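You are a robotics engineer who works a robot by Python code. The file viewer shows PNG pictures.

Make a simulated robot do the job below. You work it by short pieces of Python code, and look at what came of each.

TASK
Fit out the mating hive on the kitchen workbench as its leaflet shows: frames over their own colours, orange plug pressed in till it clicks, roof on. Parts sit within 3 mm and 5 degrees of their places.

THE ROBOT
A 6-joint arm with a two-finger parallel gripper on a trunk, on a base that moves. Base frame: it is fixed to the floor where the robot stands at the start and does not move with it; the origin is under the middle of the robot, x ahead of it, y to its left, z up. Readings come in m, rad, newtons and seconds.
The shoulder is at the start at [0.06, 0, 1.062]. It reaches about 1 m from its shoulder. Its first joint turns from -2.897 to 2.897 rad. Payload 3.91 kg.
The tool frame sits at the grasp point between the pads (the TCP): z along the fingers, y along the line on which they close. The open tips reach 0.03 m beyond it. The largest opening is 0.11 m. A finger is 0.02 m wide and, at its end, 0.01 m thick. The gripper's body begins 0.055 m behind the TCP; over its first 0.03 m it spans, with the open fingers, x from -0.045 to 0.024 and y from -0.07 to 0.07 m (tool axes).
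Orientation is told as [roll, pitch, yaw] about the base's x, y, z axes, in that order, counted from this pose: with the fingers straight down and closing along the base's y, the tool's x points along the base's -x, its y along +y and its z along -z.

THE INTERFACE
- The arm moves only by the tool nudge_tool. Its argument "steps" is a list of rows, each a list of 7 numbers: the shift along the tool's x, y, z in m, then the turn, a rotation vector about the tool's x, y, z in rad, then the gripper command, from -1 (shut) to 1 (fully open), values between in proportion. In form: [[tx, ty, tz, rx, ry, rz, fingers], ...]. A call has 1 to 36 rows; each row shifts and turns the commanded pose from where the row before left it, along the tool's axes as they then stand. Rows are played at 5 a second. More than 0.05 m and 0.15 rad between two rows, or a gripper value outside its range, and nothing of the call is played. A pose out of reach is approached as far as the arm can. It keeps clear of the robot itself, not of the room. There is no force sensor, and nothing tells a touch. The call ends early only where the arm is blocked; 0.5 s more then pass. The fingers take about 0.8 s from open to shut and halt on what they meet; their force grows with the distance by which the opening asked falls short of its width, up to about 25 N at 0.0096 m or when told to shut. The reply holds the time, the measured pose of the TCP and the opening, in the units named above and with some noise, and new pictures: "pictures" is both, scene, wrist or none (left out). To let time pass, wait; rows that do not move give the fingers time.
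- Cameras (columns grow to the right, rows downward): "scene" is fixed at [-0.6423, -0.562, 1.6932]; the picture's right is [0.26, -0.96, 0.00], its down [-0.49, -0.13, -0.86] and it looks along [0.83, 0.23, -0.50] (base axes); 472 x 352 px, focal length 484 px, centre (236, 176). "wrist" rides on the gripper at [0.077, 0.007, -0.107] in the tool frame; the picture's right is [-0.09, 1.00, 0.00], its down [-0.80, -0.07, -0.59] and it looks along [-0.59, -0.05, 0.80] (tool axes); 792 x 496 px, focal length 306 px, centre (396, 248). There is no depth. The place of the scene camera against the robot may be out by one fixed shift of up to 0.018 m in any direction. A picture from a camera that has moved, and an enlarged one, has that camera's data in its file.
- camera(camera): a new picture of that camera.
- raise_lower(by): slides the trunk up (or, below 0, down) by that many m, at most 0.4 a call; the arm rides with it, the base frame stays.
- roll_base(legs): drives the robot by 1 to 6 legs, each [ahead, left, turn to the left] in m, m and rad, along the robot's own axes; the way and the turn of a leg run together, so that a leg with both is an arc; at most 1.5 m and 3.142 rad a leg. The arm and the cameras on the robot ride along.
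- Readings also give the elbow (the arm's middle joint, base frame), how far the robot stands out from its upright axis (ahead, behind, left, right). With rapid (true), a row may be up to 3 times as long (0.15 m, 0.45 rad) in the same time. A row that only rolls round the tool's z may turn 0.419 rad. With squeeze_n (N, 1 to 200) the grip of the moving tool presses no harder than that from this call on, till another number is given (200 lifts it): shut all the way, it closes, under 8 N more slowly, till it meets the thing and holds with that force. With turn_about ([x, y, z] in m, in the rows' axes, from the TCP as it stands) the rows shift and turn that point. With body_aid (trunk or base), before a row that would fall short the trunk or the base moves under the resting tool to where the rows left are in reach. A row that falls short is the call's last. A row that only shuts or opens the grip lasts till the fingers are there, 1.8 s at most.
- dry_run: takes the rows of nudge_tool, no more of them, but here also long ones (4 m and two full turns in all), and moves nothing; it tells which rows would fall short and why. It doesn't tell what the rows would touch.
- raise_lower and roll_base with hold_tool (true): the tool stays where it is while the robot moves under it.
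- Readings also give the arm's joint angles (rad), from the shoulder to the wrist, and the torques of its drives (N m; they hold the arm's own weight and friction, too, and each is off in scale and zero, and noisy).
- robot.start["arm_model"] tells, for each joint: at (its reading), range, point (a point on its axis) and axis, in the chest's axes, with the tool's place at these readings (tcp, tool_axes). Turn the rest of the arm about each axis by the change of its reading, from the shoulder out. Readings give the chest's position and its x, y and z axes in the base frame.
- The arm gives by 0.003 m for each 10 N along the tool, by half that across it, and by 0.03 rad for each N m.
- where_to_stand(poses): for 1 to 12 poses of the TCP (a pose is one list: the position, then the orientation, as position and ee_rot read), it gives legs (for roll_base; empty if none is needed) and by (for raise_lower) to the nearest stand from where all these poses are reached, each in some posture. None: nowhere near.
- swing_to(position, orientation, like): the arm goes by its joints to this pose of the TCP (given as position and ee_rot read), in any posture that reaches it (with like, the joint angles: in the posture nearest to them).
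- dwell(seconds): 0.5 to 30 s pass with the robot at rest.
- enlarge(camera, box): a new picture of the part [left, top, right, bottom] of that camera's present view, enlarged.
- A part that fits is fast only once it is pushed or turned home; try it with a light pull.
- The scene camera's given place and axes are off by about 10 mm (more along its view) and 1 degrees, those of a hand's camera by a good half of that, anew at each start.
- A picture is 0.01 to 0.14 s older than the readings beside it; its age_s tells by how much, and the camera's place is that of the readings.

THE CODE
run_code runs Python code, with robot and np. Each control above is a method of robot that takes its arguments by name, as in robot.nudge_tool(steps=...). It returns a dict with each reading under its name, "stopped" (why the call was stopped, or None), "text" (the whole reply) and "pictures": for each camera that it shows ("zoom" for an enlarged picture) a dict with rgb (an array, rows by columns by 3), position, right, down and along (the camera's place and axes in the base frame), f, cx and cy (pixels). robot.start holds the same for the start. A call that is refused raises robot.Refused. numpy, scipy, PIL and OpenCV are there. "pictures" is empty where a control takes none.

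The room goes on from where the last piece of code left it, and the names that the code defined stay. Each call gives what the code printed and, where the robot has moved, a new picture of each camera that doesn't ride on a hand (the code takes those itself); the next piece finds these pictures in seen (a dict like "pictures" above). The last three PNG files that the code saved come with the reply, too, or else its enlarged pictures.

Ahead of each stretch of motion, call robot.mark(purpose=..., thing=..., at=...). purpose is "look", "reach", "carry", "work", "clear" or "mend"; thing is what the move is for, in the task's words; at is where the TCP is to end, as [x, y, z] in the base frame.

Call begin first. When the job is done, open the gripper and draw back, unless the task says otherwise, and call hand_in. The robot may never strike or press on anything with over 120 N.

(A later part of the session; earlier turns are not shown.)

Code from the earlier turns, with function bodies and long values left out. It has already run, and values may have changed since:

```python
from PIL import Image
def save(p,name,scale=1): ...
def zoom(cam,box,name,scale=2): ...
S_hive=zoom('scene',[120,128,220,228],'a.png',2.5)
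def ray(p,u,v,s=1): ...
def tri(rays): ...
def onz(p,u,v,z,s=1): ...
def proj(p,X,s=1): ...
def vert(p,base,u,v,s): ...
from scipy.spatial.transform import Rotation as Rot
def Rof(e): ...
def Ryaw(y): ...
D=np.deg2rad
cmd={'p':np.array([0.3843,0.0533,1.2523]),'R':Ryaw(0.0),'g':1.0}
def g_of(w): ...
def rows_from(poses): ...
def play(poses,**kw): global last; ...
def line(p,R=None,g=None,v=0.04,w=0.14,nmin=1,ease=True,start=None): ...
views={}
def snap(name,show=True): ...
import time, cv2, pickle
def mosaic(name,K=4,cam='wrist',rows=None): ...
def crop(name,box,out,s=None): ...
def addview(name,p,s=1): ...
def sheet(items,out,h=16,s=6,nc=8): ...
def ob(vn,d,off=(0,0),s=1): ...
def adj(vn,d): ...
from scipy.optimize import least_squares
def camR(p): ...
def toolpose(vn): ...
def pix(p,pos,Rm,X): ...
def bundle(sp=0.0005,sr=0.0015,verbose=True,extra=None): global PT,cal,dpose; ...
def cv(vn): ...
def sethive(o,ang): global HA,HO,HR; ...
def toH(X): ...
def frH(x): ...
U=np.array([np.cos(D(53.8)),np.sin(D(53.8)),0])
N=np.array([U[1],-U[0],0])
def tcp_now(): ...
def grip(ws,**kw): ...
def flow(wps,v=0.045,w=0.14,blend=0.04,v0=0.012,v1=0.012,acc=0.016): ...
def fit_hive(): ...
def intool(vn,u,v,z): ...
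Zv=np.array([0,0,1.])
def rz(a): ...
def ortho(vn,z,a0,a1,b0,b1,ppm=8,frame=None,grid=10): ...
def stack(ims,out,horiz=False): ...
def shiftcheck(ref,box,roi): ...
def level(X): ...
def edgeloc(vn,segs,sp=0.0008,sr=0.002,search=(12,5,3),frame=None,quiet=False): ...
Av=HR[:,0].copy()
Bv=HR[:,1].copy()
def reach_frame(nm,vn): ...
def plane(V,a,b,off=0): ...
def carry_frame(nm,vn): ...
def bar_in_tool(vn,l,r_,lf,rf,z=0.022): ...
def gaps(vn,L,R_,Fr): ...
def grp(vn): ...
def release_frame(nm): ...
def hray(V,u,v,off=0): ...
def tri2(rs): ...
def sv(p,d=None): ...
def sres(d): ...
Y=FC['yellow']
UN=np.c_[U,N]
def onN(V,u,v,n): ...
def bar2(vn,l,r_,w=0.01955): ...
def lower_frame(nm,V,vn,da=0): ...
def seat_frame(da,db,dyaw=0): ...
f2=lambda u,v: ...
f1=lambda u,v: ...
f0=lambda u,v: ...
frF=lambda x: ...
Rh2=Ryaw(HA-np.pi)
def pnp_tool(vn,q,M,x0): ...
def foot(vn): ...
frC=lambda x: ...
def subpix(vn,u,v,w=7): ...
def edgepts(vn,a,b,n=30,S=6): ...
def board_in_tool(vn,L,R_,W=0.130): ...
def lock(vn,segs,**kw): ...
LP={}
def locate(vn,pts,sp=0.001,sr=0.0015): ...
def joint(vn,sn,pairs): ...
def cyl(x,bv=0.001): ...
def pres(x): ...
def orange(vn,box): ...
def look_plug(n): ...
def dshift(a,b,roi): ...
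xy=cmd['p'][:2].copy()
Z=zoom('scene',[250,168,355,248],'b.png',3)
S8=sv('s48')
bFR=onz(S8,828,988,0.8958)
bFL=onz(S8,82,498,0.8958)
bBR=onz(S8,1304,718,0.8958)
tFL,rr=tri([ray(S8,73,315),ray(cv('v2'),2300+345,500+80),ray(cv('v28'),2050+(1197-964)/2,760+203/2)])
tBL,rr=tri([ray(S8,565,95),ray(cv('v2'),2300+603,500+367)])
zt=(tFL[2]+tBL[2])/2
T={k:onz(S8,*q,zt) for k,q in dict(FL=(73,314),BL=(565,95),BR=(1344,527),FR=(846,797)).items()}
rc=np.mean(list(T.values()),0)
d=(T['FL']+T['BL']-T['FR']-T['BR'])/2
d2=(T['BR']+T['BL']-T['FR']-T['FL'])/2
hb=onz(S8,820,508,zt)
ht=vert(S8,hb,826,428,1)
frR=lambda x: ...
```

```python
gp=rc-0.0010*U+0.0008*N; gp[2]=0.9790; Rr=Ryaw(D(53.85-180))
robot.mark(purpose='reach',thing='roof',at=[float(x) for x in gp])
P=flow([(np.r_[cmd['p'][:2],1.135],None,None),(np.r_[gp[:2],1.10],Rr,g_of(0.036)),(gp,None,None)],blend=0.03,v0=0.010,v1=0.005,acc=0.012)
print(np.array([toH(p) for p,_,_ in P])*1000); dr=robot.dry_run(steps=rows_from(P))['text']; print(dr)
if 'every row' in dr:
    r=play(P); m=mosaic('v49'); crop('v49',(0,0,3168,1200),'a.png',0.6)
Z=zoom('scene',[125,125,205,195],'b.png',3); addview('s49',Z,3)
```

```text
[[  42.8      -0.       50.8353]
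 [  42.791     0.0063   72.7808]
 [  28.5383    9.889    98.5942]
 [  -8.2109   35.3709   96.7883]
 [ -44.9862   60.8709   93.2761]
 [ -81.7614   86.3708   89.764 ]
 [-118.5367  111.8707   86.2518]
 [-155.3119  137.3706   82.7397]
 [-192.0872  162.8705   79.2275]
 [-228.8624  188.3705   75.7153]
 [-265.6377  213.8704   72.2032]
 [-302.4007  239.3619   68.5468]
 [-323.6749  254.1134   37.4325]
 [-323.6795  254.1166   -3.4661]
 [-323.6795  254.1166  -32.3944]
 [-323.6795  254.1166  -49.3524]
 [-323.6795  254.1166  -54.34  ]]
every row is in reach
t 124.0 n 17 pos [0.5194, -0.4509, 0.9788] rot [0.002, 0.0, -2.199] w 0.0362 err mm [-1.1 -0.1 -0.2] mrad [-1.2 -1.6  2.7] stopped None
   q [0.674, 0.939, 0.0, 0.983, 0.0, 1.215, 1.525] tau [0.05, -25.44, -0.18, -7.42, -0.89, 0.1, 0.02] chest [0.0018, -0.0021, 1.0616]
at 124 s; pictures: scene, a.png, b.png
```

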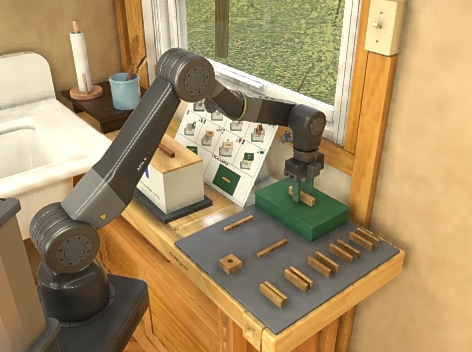

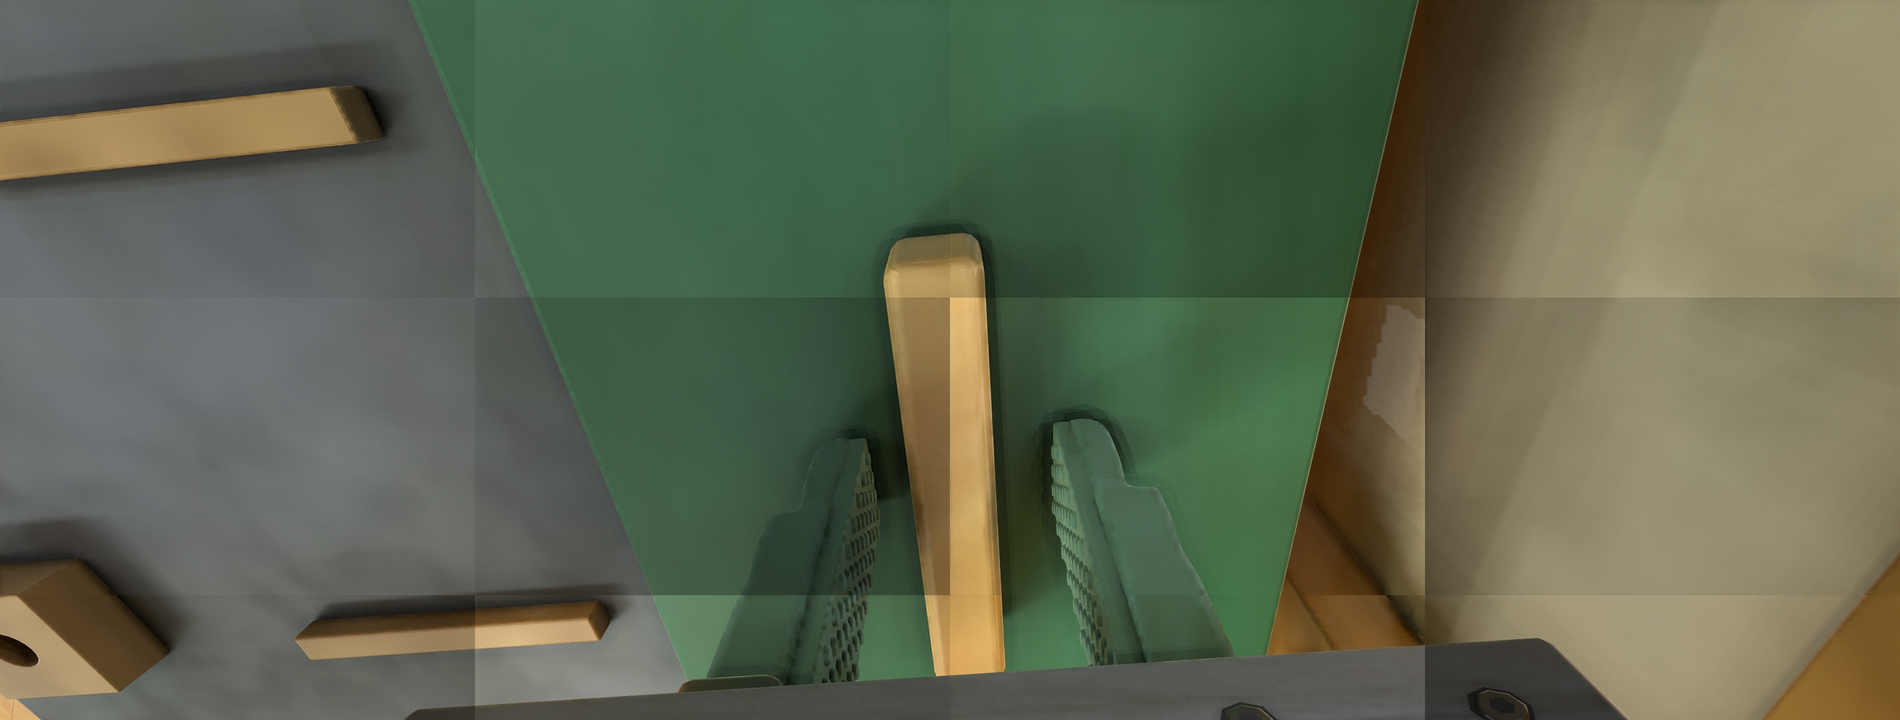

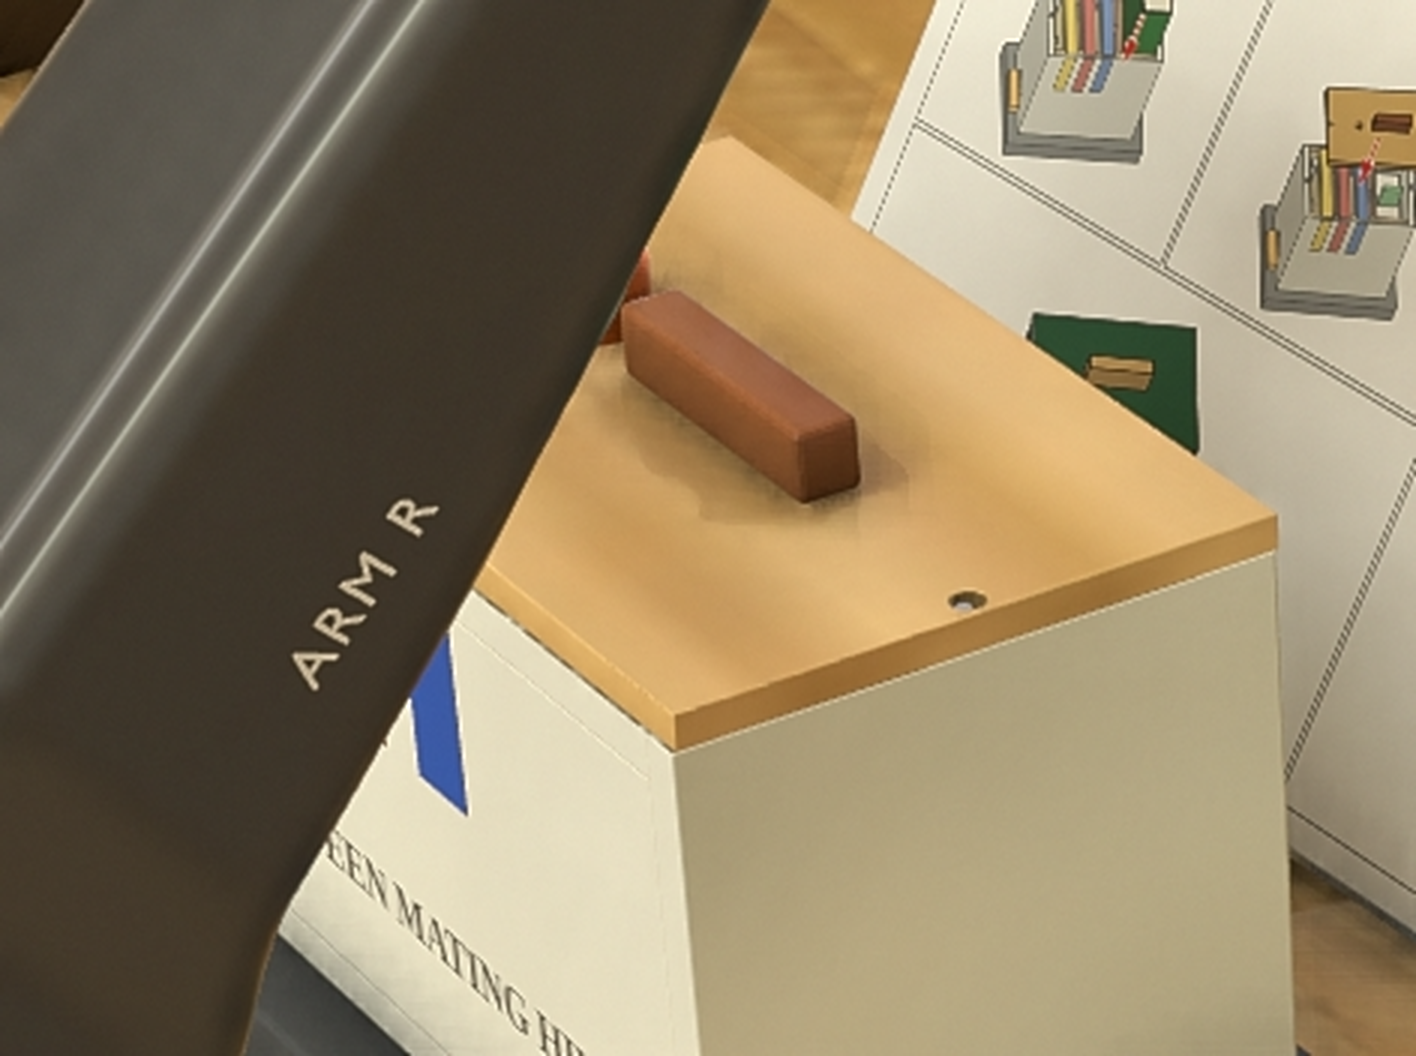

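```python
p1=cmd['p']-0.0006*N
r=play([(p1,cmd['R'],g_of(0.02)),(p1,cmd['R'],-1)])
m=mosaic('v50')
hov=np.r_[HO[:2],HO[2]+0.008+0.009+0.0487+0.0345]
P=flow([(np.r_[cmd['p'][:2],1.03],None,None),(np.r_[(cmd['p']-0.15*N)[:2],1.16],None,None),(np.r_[HO[:2],1.168],Rh2,None),(hov,None,None)],blend=0.04,v=0.038,v0=0.006,v1=0.004,acc=0.010)
print(np.array([toH(p) for p,_,_ in P])*1000); dr=robot.dry_run(steps=rows_from(P))['text']; print(dr)
if 0.012<r['gripper_width']<0.018 and 'every row' in dr:
    robot.mark(purpose='carry',thing='roof',at=[float(HO[0]),float(HO[1]),1.098])
    r=play(P); m=mosaic('v51'); crop('v51',(0,0,3168,1200),'a.png',0.6)
    Z=zoom('scene',[120,118,210,195],'b.png',3); addview('s51',Z,3)
```

```text
t 125.2 n 2 pos [0.5189, -0.4509, 0.9787] rot [0.0, 0.0, -2.199] w 0.0158 err mm [-1.1 -0.4 -0.3] mrad [0.  0.  2.7] stopped None
   q [0.674, 0.939, 0.0, 0.983, 0.0, 1.218, 1.525] tau [-0.06, -25.65, -0.21, -6.34, -0.72, 0.29, -0.03] chest [0.0019, -0.0023, 1.0616]
[[-323.7053  253.5171  -48.445 ]
 [-323.7053  253.5171  -32.725 ]
 [-323.9202  248.5078   -7.9547]
 [-324.8502  226.834    19.7146]
 [-326.0577  198.6923   44.2186]
 [-327.2672  170.5045   68.6705]
 [-328.4767  142.3168   93.1223]
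 [-324.3771  113.9662  116.4139]
 [-296.7052   93.2848  127.362 ]
 [-261.1359   81.9907  128.332 ]
 [-225.5249   70.8096  129.195 ]
 [-189.9139   59.6286  130.0579]
 [-154.3028   48.4476  130.9209]
 [-118.6918   37.2665  131.7838]
 [ -83.0808   26.0855  132.6467]
 [ -47.4698   14.9044  133.5097]
 [ -15.7077    4.9319  132.066 ]
 [  -0.0076    0.0024  117.8849]
 [   0.        0.      104.13  ]
 [   0.        0.      100.2   ]]
every row is in reach
t 130.4 n 20 pos [0.5247, -0.0398, 1.1336] rot [0.0, -0.004, -2.24] w 0.0158 err mm [ 0.5 -0.5  0.1] mrad [-3.1  2.5  5.5] stopped None
   q [-0.056, 0.407, 0.0, 1.415, -0.002, 1.321, 2.297] tau [0.28, -16.74, 0.06, -8.65, -1.09, 0.06, -0.03] chest [0.0013, 0.0008, 1.0614]
at 130 s; pictures: scene, a.png, b.png
```

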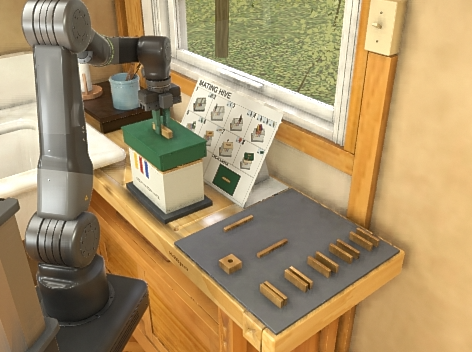

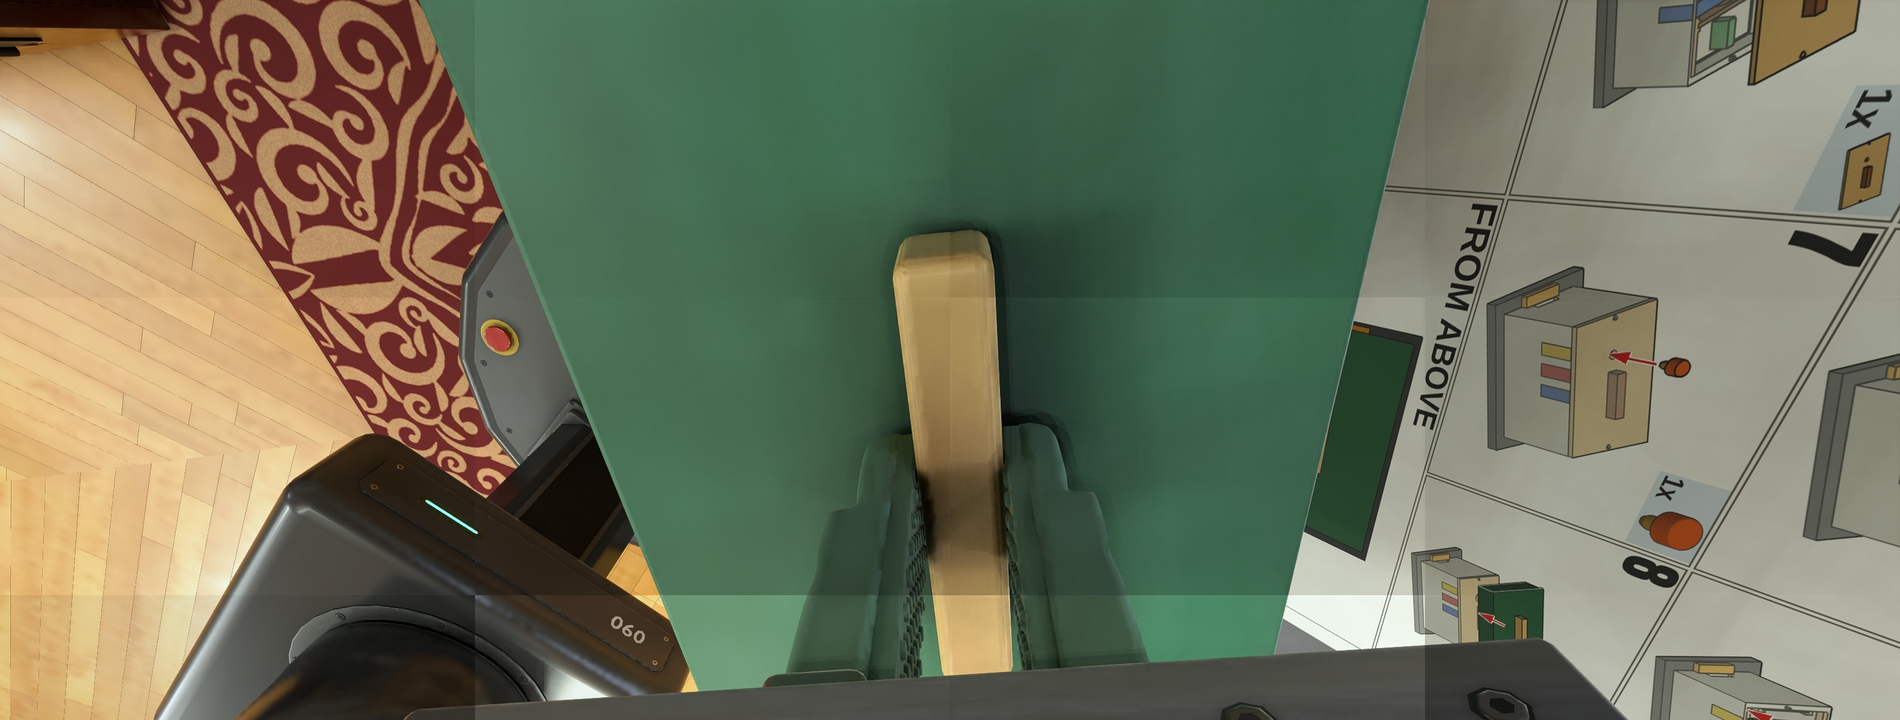

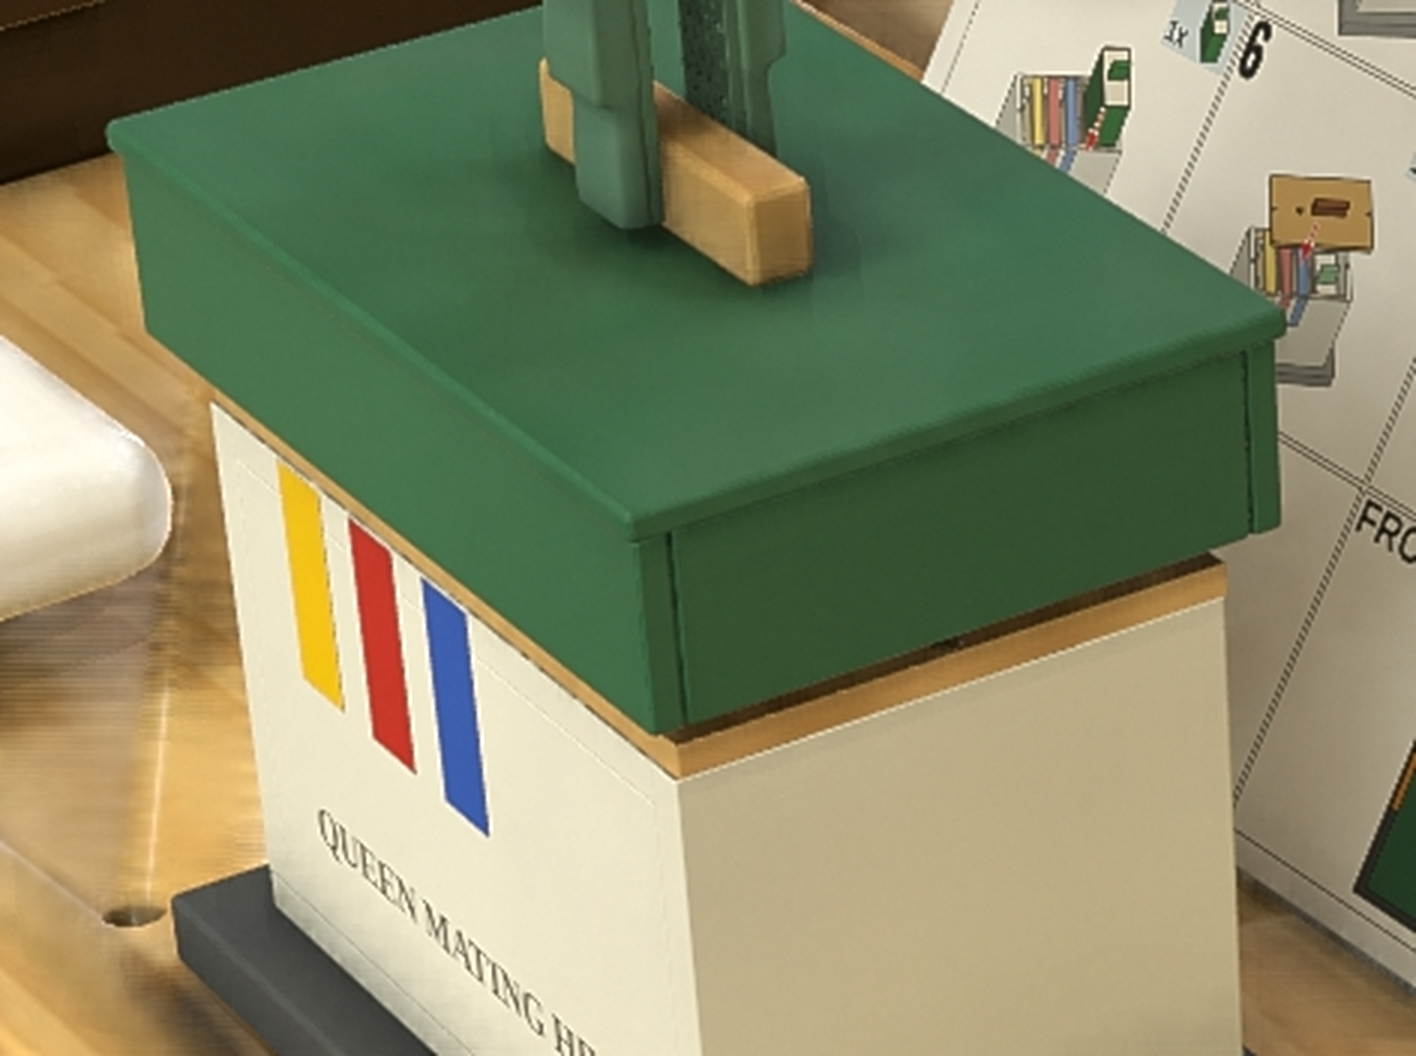

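```python
Pn=np.array(list(LP.values())); Lc=Pn.mean(0); Ln=np.linalg.svd(Pn-Lc)[2][2]
def onleaf(V,uv):
    uv=np.asarray(uv,float); d=V['along']+np.multiply.outer((uv[...,0]-V['cx'])/V['f'],V['right'])+np.multiply.outer((uv[...,1]-V['cy'])/V['f'],V['down'])
    return V['position']+d*(((Lc-V['position'])@Ln)/(d@Ln))[...,None]
def leafmatch(vn,ref='v35',box=(2400,20,3140,1040),hw=22):
    dpose[vn]=np.zeros(6); V=cv(vn); Rf_=cv(ref)
    uu,vv=np.meshgrid(np.arange(box[0],box[2])+.5,np.arange(box[1],box[3])+.5); X=onleaf(V,np.stack([uu,vv],-1)); q=(proj(Rf_,X)-.5).astype(np.float32)
    g=lambda n: cv2.cvtColor(views[n]['rgb'],cv2.COLOR_RGB2GRAY)
    Wp=cv2.remap(g(ref),q[...,0],q[...,1],cv2.INTER_CUBIC); ok=((q[...,0]>2300)&(q[...,0]<3160)&(q[...,1]>8)&(q[...,1]<1040)).astype(np.uint8); ok=cv2.erode(ok,np.ones((2*hw+5,2*hw+5),np.uint8),borderValue=0)
    G=g(vn); out=[]
    for (x,y) in cv2.goodFeaturesToTrack(Wp,120,0.05,18,mask=ok,blockSize=7)[:,0].astype(int):
        T_=Wp[y-hw:y+hw+1,x-hw:x+hw+1]; X0,Y0=x+box[0],y+box[1]; S=12
        sub=G[max(Y0-hw-S,0):Y0+hw+S+1,X0-hw-S:X0+hw+S+1]
        if sub.shape!=(2*(hw+S)+1,)*2: continue
        rs=cv2.matchTemplate(sub,T_,cv2.TM_CCOEFF_NORMED); _,mx,_,(i,j)=cv2.minMaxLoc(rs)
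        if mx<0.9 or not(0<i<2*S and 0<j<2*S): continue
        fx_=lambda a,b,c:(a-c)/(2*(a-2*b+c))
        out.append((X[y,x],(X0+.5+i-S+fx_(*rs[j,i-1:i+2]),Y0+.5+j-S+fx_(*rs[j-1:j+2,i]))))
    return np.array([a for a,_ in out]),np.array([b for _,b in out])
def locate2(vn,LX,LU):
    def res(d):
        dpose[vn]=d; return np.r_[((proj(cv(vn),LX)-LU)/1.0).ravel(),d[:3]/0.001,d[3:]/0.002]
    s=least_squares(res,np.zeros(6),x_scale=0.001,loss='soft_l1'); res(s.x); V=cv(vn)
    print(len(LX),'pts rms',s.fun[:-6].std().round(2),'dpose',np.round(s.x*1000,1),'tcp',toH(V['tp'])*1000,'rot',Rot.from_matrix(V['tR']@Rh2.T).as_rotvec()*1000); return V
LX,LU=leafmatch('v51'); V=locate2('v51',LX,LU)
flr,frr,zr=board_in_tool('v51',((422/.6,10/.6),(692/.6,680/.6)),((1426/.6,10/.6),(1276/.6,640/.6)),W=0.152)
flr0,frr0,zr0=board_in_tool('v50',((422/.6,10/.6),(692/.6,680/.6)),((1426/.6,10/.6),(1276/.6,640/.6)),W=0.152)
e=edgepts('v51',(915/.6,234/.6),(970/.6,230/.6),10); print('handle end',np.mean([intool('v51',*x,zr) for x in e],0)*1000)
e=edgepts('v50',(915/.6,234/.6),(970/.6,230/.6),10); print('handle end on mat',np.mean([intool('v50',*x,zr0) for x in e],0)*1000)
sheet([('tFL','s51',108,128),('tFR','s51',633,524),('tBR','s51',1285,316),('bFL','s51',146,329),('bFR','s51',655,736),('bBR','s51',1279,526),('cFRt','s51',678,743),('cBRt','s51',1226,562),
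('tFL','s48',73,314),('tFR','s48',846,797),('tBR','s48',1344,527),('bFL','s48',82,498),('bFR','s48',828,988),('bBR','s48',1304,718),('FR','s51',679,780),('BR','s51',1224,596)],'a.png',h=24,s=4,nc=8)
```

```text
43 pts rms 0.14 dpose [-1.1  0.4 -0.8  1.1 -0.3 -0.7] tcp [  0.7354   0.5868 100.777 ] rot [-1.0385  2.9411  3.8996]
left [-75.9822   2.7469] right [76.0178 -0.8975] z 34.79758896788328
left [-75.8455   1.8453] right [76.1545  0.4483] z 34.69362957503743
handle end [45.2229 -0.1128 34.7976]
handle end on mat [45.2278 -0.11   34.6936]
at 130 s; pictures: a.png
```

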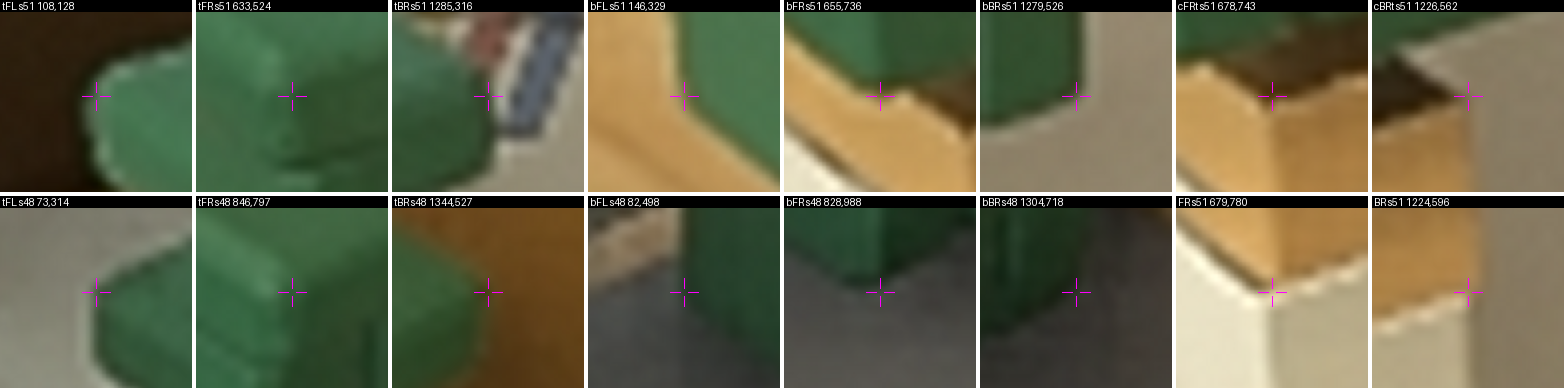

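```python
S1=sv('s51')
eFR=np.array([678.5,782])-proj(S1,frH([-.105,-.065,0])); eBR=np.array([1224,595])-proj(S1,frH([-.105,.065,0])); eFL=np.array([211,402])-proj(S1,frH([.105,-.065,0])); print(eFR,eBR,eFL)
print('board FR',toH(onz(S1,*(np.array([678,746])-eFR),HO[2]+0.008))*1000,'BR',toH(onz(S1,*(np.array([1225.5,563])-eBR),HO[2]+0.008))*1000)
def roofpt(V,x,y,z): return V['tp']+V['tR']@np.array([0.0002+x,y+0.001*x,zr+z])
for k,(x,y),uv,e in [('FR',(-.114,-.074),(655,735),eFR),('BR',(-.114,.074),(1280,526),eBR),('FL',(.114,-.074),(145,330),eFL)]:
    X=roofpt(V,x,y,0.0487); print(k,'wrist',toH(X)*1000,'scene',toH(onz(S1,*(np.array(uv)-e),X[2]))*1000,'px',proj(S1,X)+e-uv)
for k,(x,y),uv,e in [('tFR',(-.116,-.076),(631,522),eFR),('tBR',(-.116,.076),(1287,316),eBR),('tFL',(.116,-.076),(106,125),eFL)]:
    X=roofpt(V,x,y,0.0); print(k,'wrist',toH(X)*1000,'scene',toH(onz(S1,*(np.array(uv)-e),X[2]))*1000,'px',proj(S1,X)+e-uv)
X=roofpt(V,-.114,-.074,0.0487); print('seams',toH(onz(S1,*(np.array([686,727])-eFR),X[2]))*1000,toH(onz(S1,*(np.array([1251,535])-eBR),X[2]))*1000)
```

```text
[1.7624 2.7943] [-1.9459 -0.1676] [1.1092 4.5118]
board FR [-104.9567  -64.4162    8.    ] BR [-106.0372   65.0057    8.    ]
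FR wrist [-113.5736  -73.2197   17.7033] scene [-113.9508  -73.7052   17.7033] px [ 1.2514 -1.4873]
BR wrist [-112.9968   74.779    17.4587] scene [-114.1514   73.5256   17.4587] px [ 1.9611 -3.7526]
FL wrist [114.4248 -73.8813  17.0999] scene [113.442  -74.6803  17.0999] px [ 1.4146 -2.5282]
tFR wrist [-115.4522  -75.1338   66.4117] scene [-116.3367  -76.0443   66.4117] px [ 1.9657 -3.0315]
tBR wrist [-114.8598   76.8648   66.1604] scene [-116.6801   75.2109   66.1604] px [ 1.8167 -5.2578]
tFL wrist [116.5461 -75.807   65.7977] scene [115.8596 -76.6346  65.7977] px [ 2.1805 -1.9903]
seams [-114.7382  -67.2616   17.7033] [-114.3291   66.2408   17.7033]
at 130 s; pictures: none, as the robot has not moved
```

```python
p1=cmd['p']-0.0007*Av-0.0001*Bv-0.003*Zv; R_=rz(-0.005)@cmd['R']
r=play([(p1-z*Zv,R_,-1) for z in (0,0.003,0.006,0.009,0.012)])
Z=zoom('scene',[120,118,210,195],'b.png',3); addview('s52',Z,3)
print('FL',dshift('s51','s52',(90,105,170,190)),'FR',dshift('s51','s52',(600,500,700,580)),'handle',dshift('s51','s52',(730,160,830,300)))
```

```text
t 131.7 n 5 pos [0.525, -0.0396, 1.1183] rot [-0.001, -0.005, -2.25] w 0.0158 err mm [ 1.3  0.2 -0.2] mrad [-3.3  3.9  0.5] stopped None
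   q [-0.054, 0.421, 0.0, 1.442, -0.002, 1.281, 2.304] tau [0.62, -16.58, 0.2, -8.41, -1.03, 0.03, -0.04] chest [0.0014, 0.0009, 1.0614]
FL ((762, 211), 0.802) FR ((4, 71), 0.979) handle ((7, 68), 0.987)
at 132 s; pictures: scene, b.png
```

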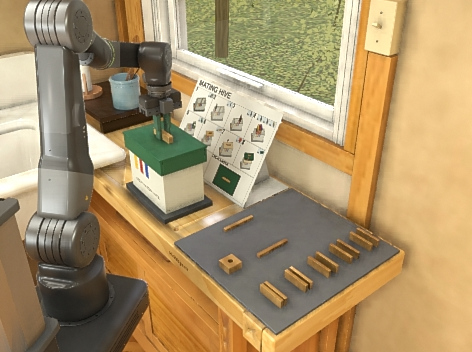

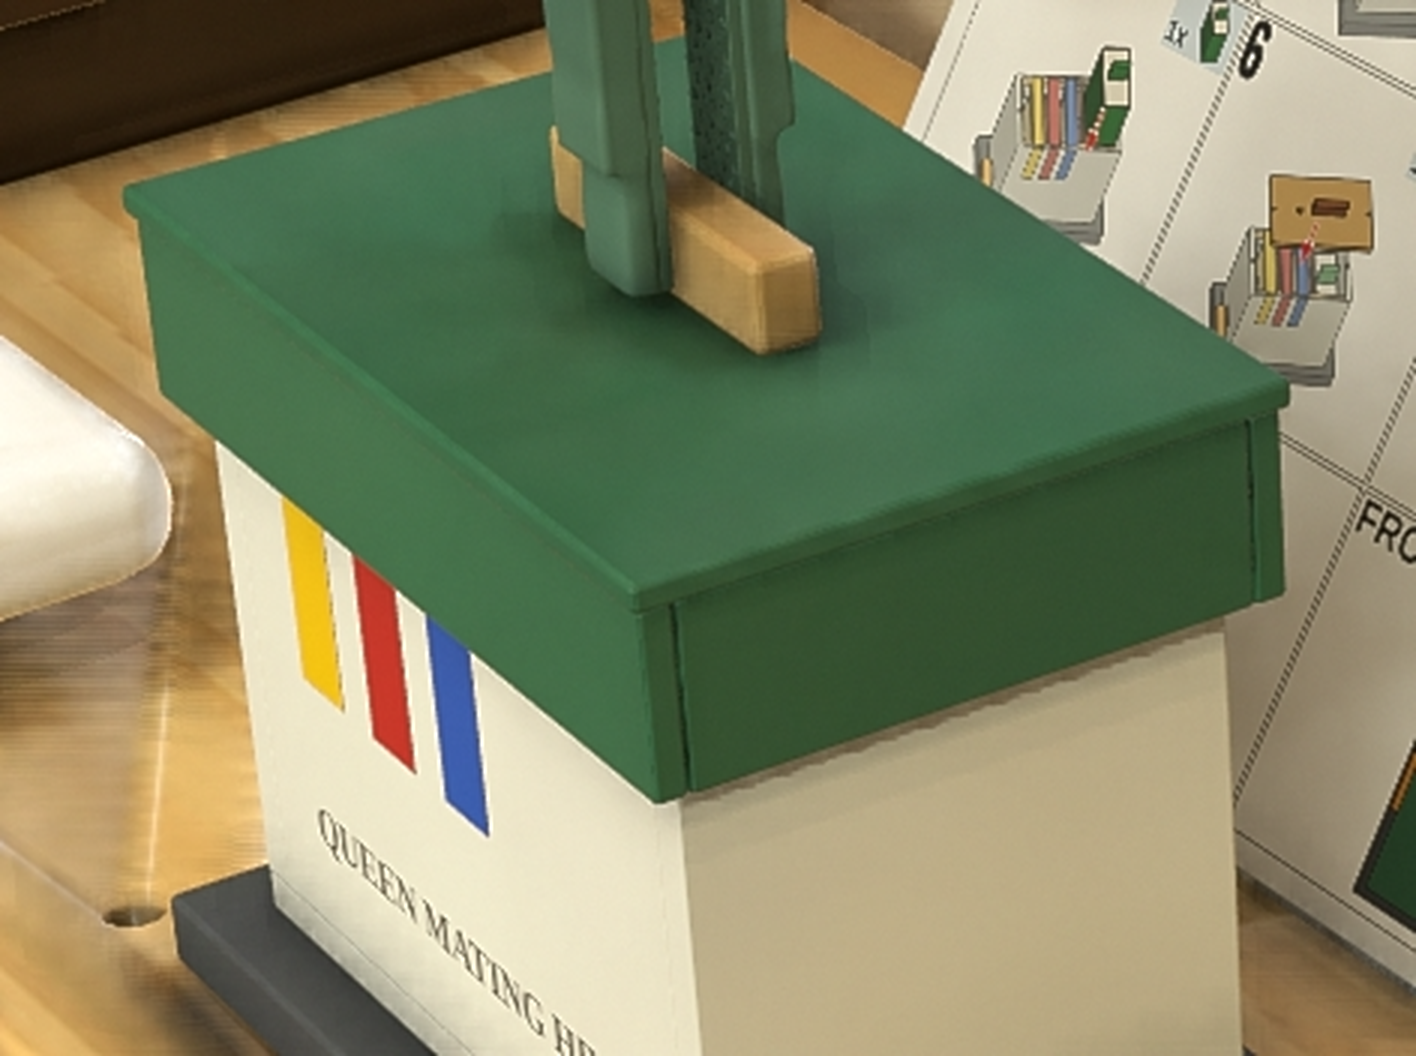

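```python
p1=cmd['p'].copy(); R_=cmd['R'].copy()
r=play([(p1-z*Zv,R_,-1) for z in (0.003,0.007,0.011,0.014,0.016)])
Z=zoom('scene',[120,118,210,195],'b.png',3); addview('s53',Z,3)
print('FR',dshift('s52','s53',(604,571,704,651)),'handle',dshift('s52','s53',(737,228,837,368)))
```

```text
t 132.9 n 5 pos [0.5235, -0.0411, 1.102] rot [-0.001, -0.005, -2.25] w 0.0158 err mm [-0.2 -1.3 -0.5] mrad [-3.3  3.9  0.5] stopped None
   q [-0.054, 0.436, 0.0, 1.468, -0.002, 1.241, 2.304] tau [-0.3, -16.76, -0.16, -8.44, -1.12, -0.02, 0.02] chest [0.0014, 0.0008, 1.0614]
FR ((5, 71), 0.974) handle ((4, 70), 0.99)
at 133 s; pictures: scene, b.png
```

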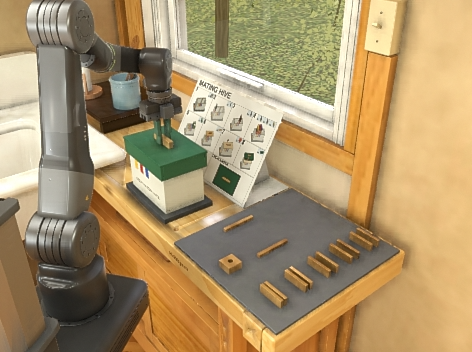

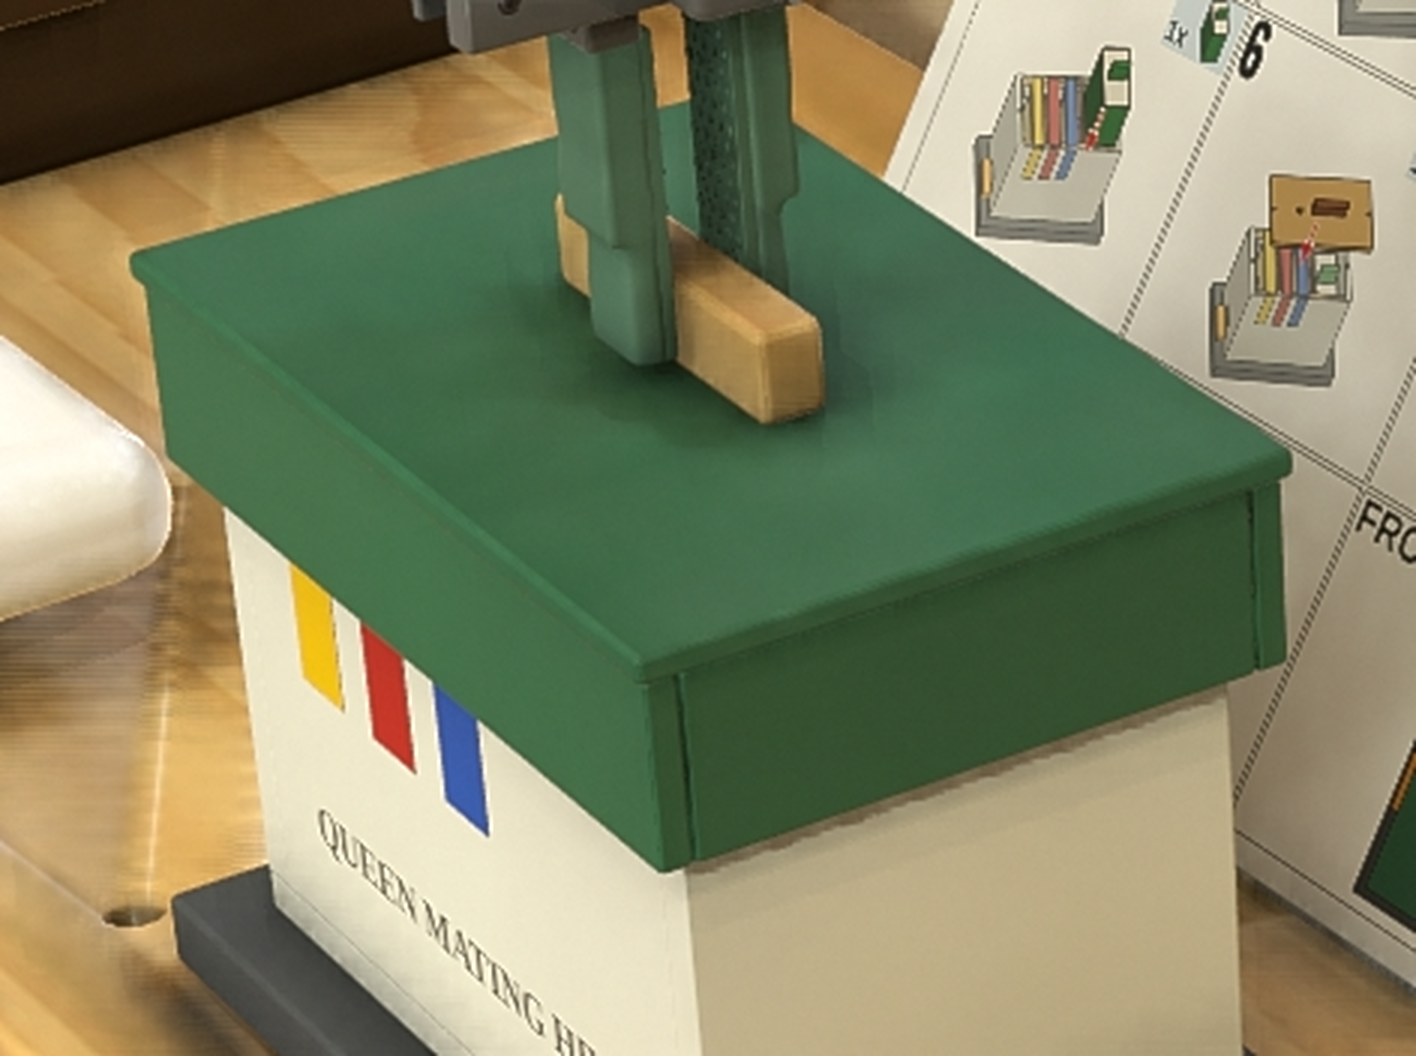

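```python
p1=cmd['p'].copy()
r=play([(p1-z*Zv,R_,-1) for z in (0.0017,0.003)])
Z=zoom('scene',[120,118,210,195],'b.png',2); addview('s54',Z,3)
print('FR',dshift('s53','s54',(609,642,709,722)),'handle',dshift('s53','s54',(741,298,841,438)))
```

```text
t 133.4 n 2 pos [0.5247, -0.0408, 1.1015] rot [0.0, 0.0, -2.248] w 0.0158 err mm [ 1. -1.  2.] mrad [0.  0.  2.5] stopped None
   q [-0.052, 0.436, 0.0, 1.47, 0.0, 1.236, 2.302] tau [0.76, -13.87, 0.01, -6.54, -0.81, -0.17, 0.03] chest [0.0011, 0.0009, 1.0615]
FR ((3, 6), 0.967) handle ((1, 3), 0.989)
at 133 s; pictures: scene, b.png
```

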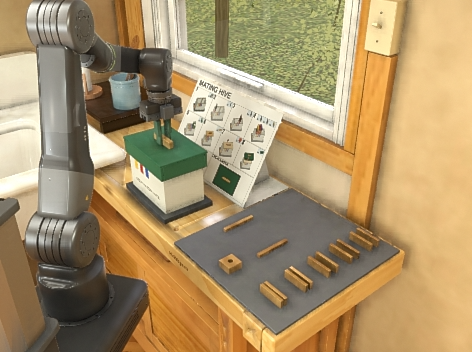

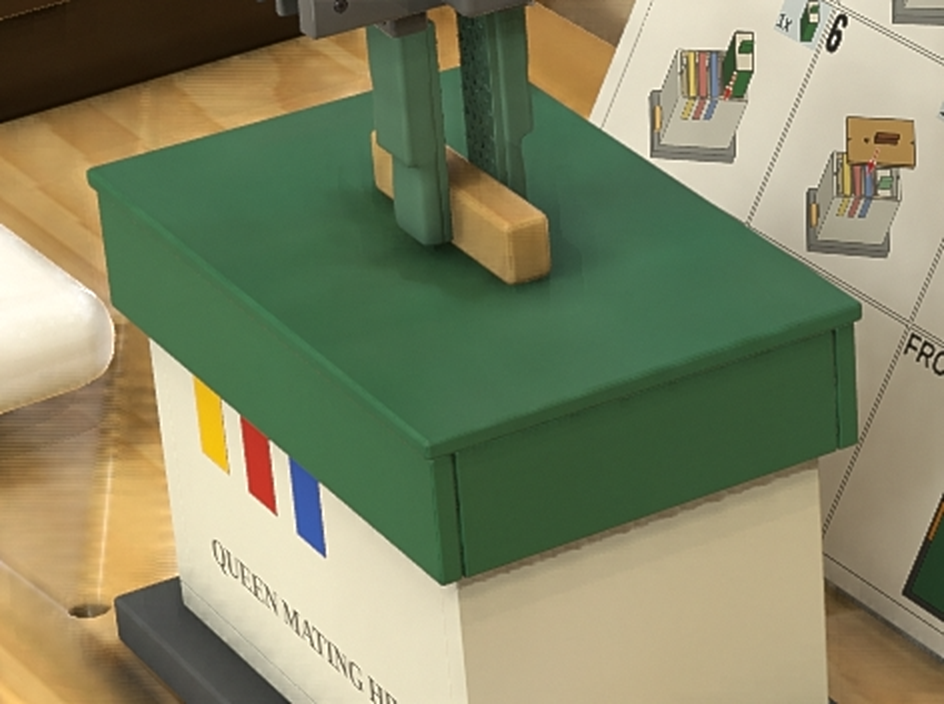

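```python
end=np.r_[HO[:2]-0.10*Bv[:2],1.25]
robot.mark(purpose='clear',thing='roof',at=[float(x) for x in end])
r=play([(cmd['p']+0.001*Zv,cmd['R'],g_of(0.036))])
if r['gripper_width']>0.03:
    r=play(flow([(np.r_[cmd['p'][:2],1.18],None,g_of(0.06)),(end,None,1.0)],blend=0.03,v0=0.010,v1=0.010,acc=0.013))
m=mosaic('v55'); crop('v55',(900,0,3000,1200),'a.png',0.8)
Z=zoom('scene',[115,120,220,228],'b.png',3); addview('s55',Z,3)
Z=zoom('scene',[120,118,210,195],'c.png',1); addview('s56',Z,3)
print('FR',dshift('s54','s56',(612,648,712,728)),'handle',dshift('s54','s56',(760,330,841,438)))
```

```text
t 134.4 n 1 pos [0.5243, -0.04, 1.0993] rot [-0.002, 0.0, -2.248] w 0.0356 err mm [ 0.6 -0.2 -1.2] mrad [1.3 1.6 2.5] stopped None
   q [-0.054, 0.438, 0.0, 1.471, 0.0, 1.232, 2.302] tau [-0.18, -15.69, 0.07, -7.12, -0.9, 0.09, -0.02] chest [0.0012, 0.0009, 1.0614]
t 137.1 n 8 pos [0.4467, 0.0245, 1.2482] rot [0.002, 0.0, -2.25] w 0.1102 err mm [ 0.6  1.3 -1.8] mrad [-1.3 -1.6  0.5] stopped None
   q [-0.23, 0.161, 0.0, 1.382, -0.002, 1.597, 2.48] tau [-0.05, -9.31, -0.1, -8.61, -0.96, -0.02, 0.0] chest [0.0012, 0.0006, 1.0624]
FR ((0, 0), 0.994) handle ((0, 0), 0.988)
at 137 s; pictures: scene, a.png, b.png, c.png
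```

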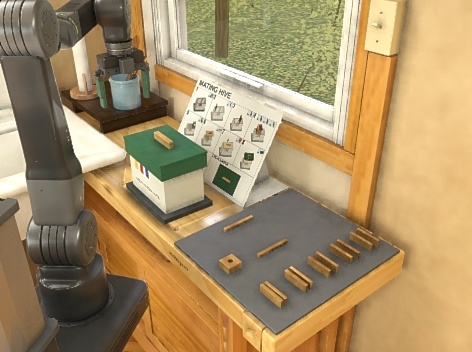

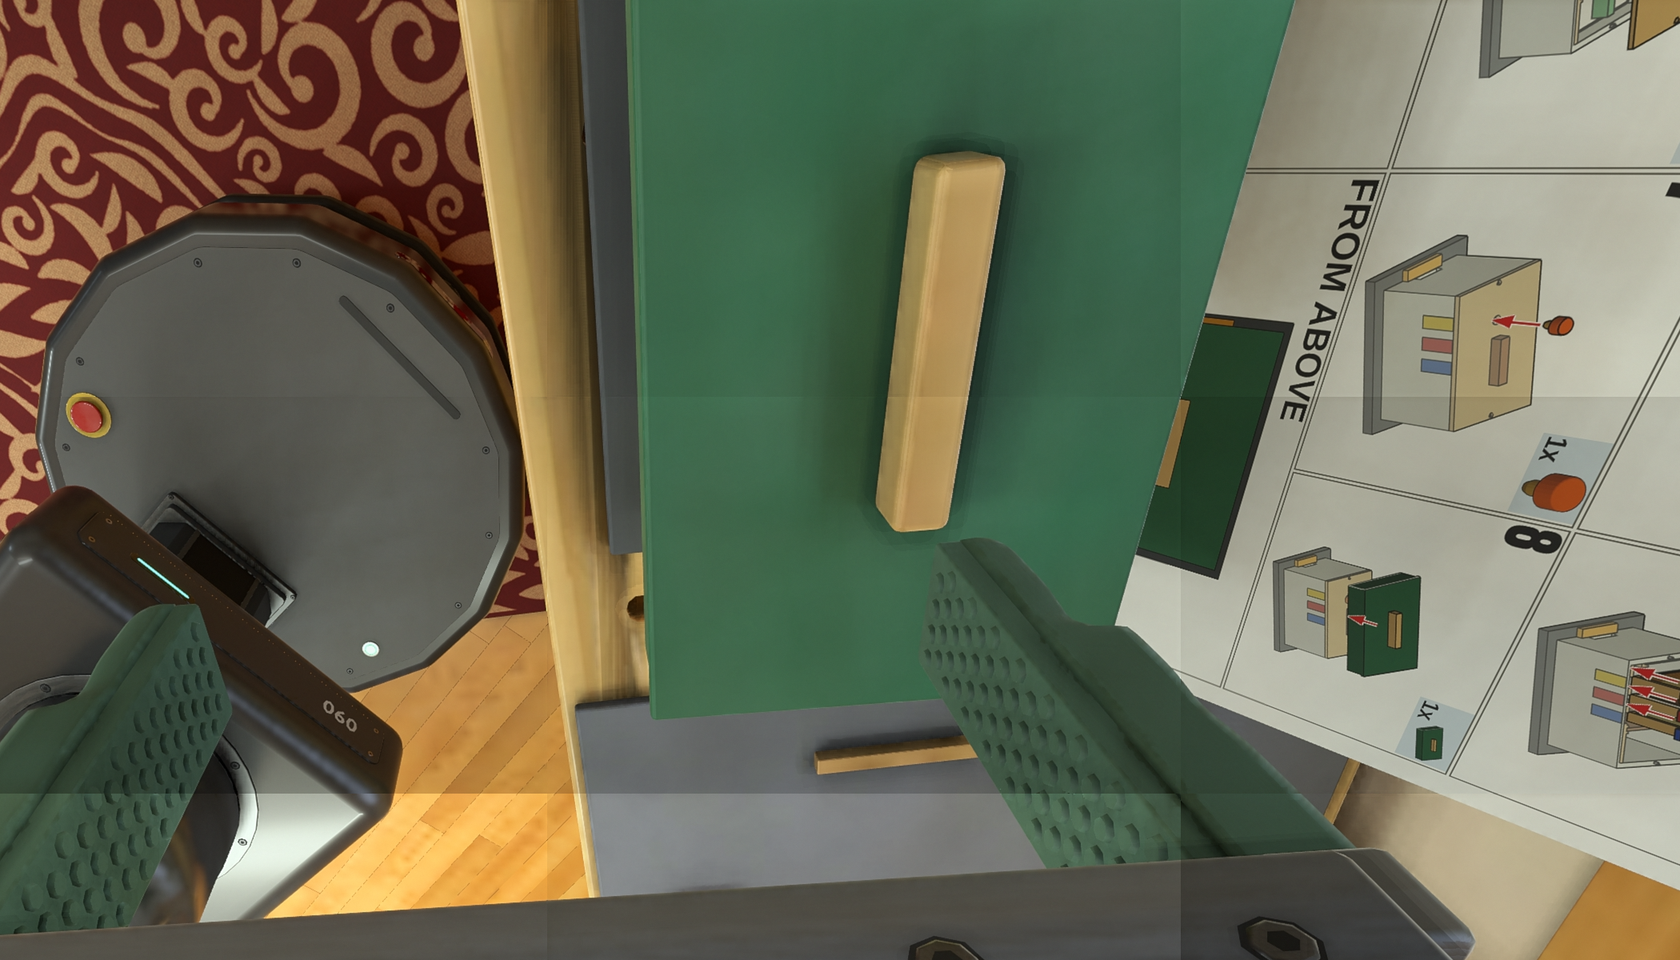

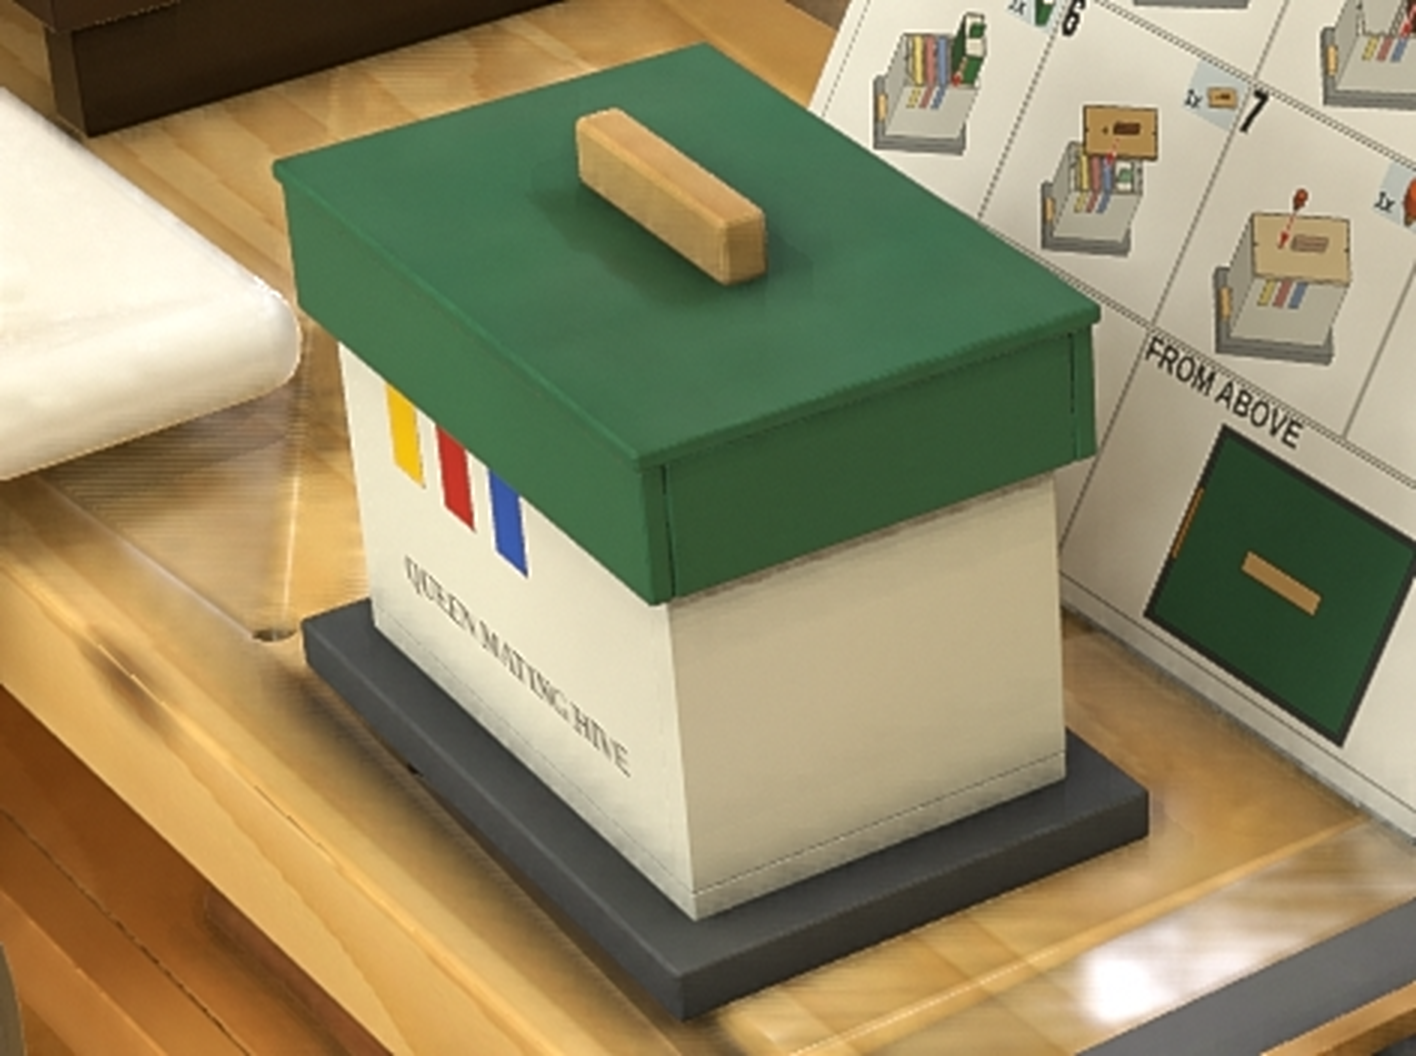

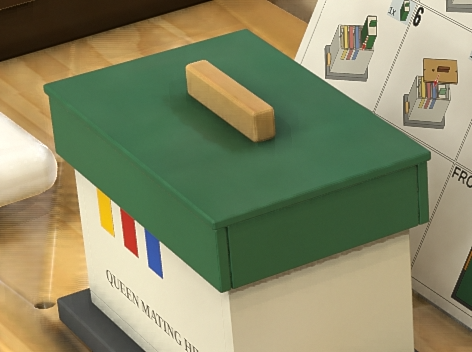

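```python
S5=sv('s55'); zt=HO[2]+0.0337
C={k:toH(onz(S5,*q,zt))*1000 for k,q in dict(FL=(273,164),BL=(703,42),BR=(1102,308),FR=(638,457)).items()}; print(C,np.mean(list(C.values()),0))
V=cv('v55'); print('wrist: FR',toH(onz(V,900+652/.8,719/.8,zt))*1000,'front',toH(onz(V,900+636/.8,5/.8,zt))*1000,'back',toH(onz(V,900+1292/.8,5/.8,zt))*1000,toH(onz(V,900+1117/.8,620/.8,zt))*1000)
print(shiftcheck(S_hive,[120,128,220,228],(190,240,290,345)))
```

```text
{'FL': array([113.6073, -75.3423,  33.7   ]), 'BL': array([115.9912,  76.0019,  33.7   ]), 'BR': array([-117.1779,   75.2437,   33.7   ]), 'FR': array([-116.3841,  -75.701 ,   33.7   ])} [-0.9909  0.0506 33.7   ]
wrist: FR [-116.2301  -76.0075   33.7   ] front [ 80.3017 -74.4231  33.7   ] back [66.4393 76.9711 33.7   ] [-91.6972  77.2715  33.7   ]
(0.9974440857753548, array([0.428 , 0.3704]), 'mm per px', 0.822513365842195)
at 137 s; pictures: 603_zoom.png
```

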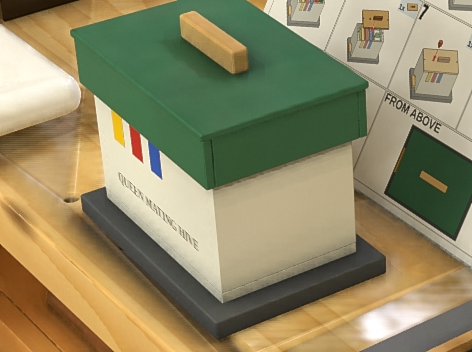

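Request:
hand_in()

```text
Handed in.
```

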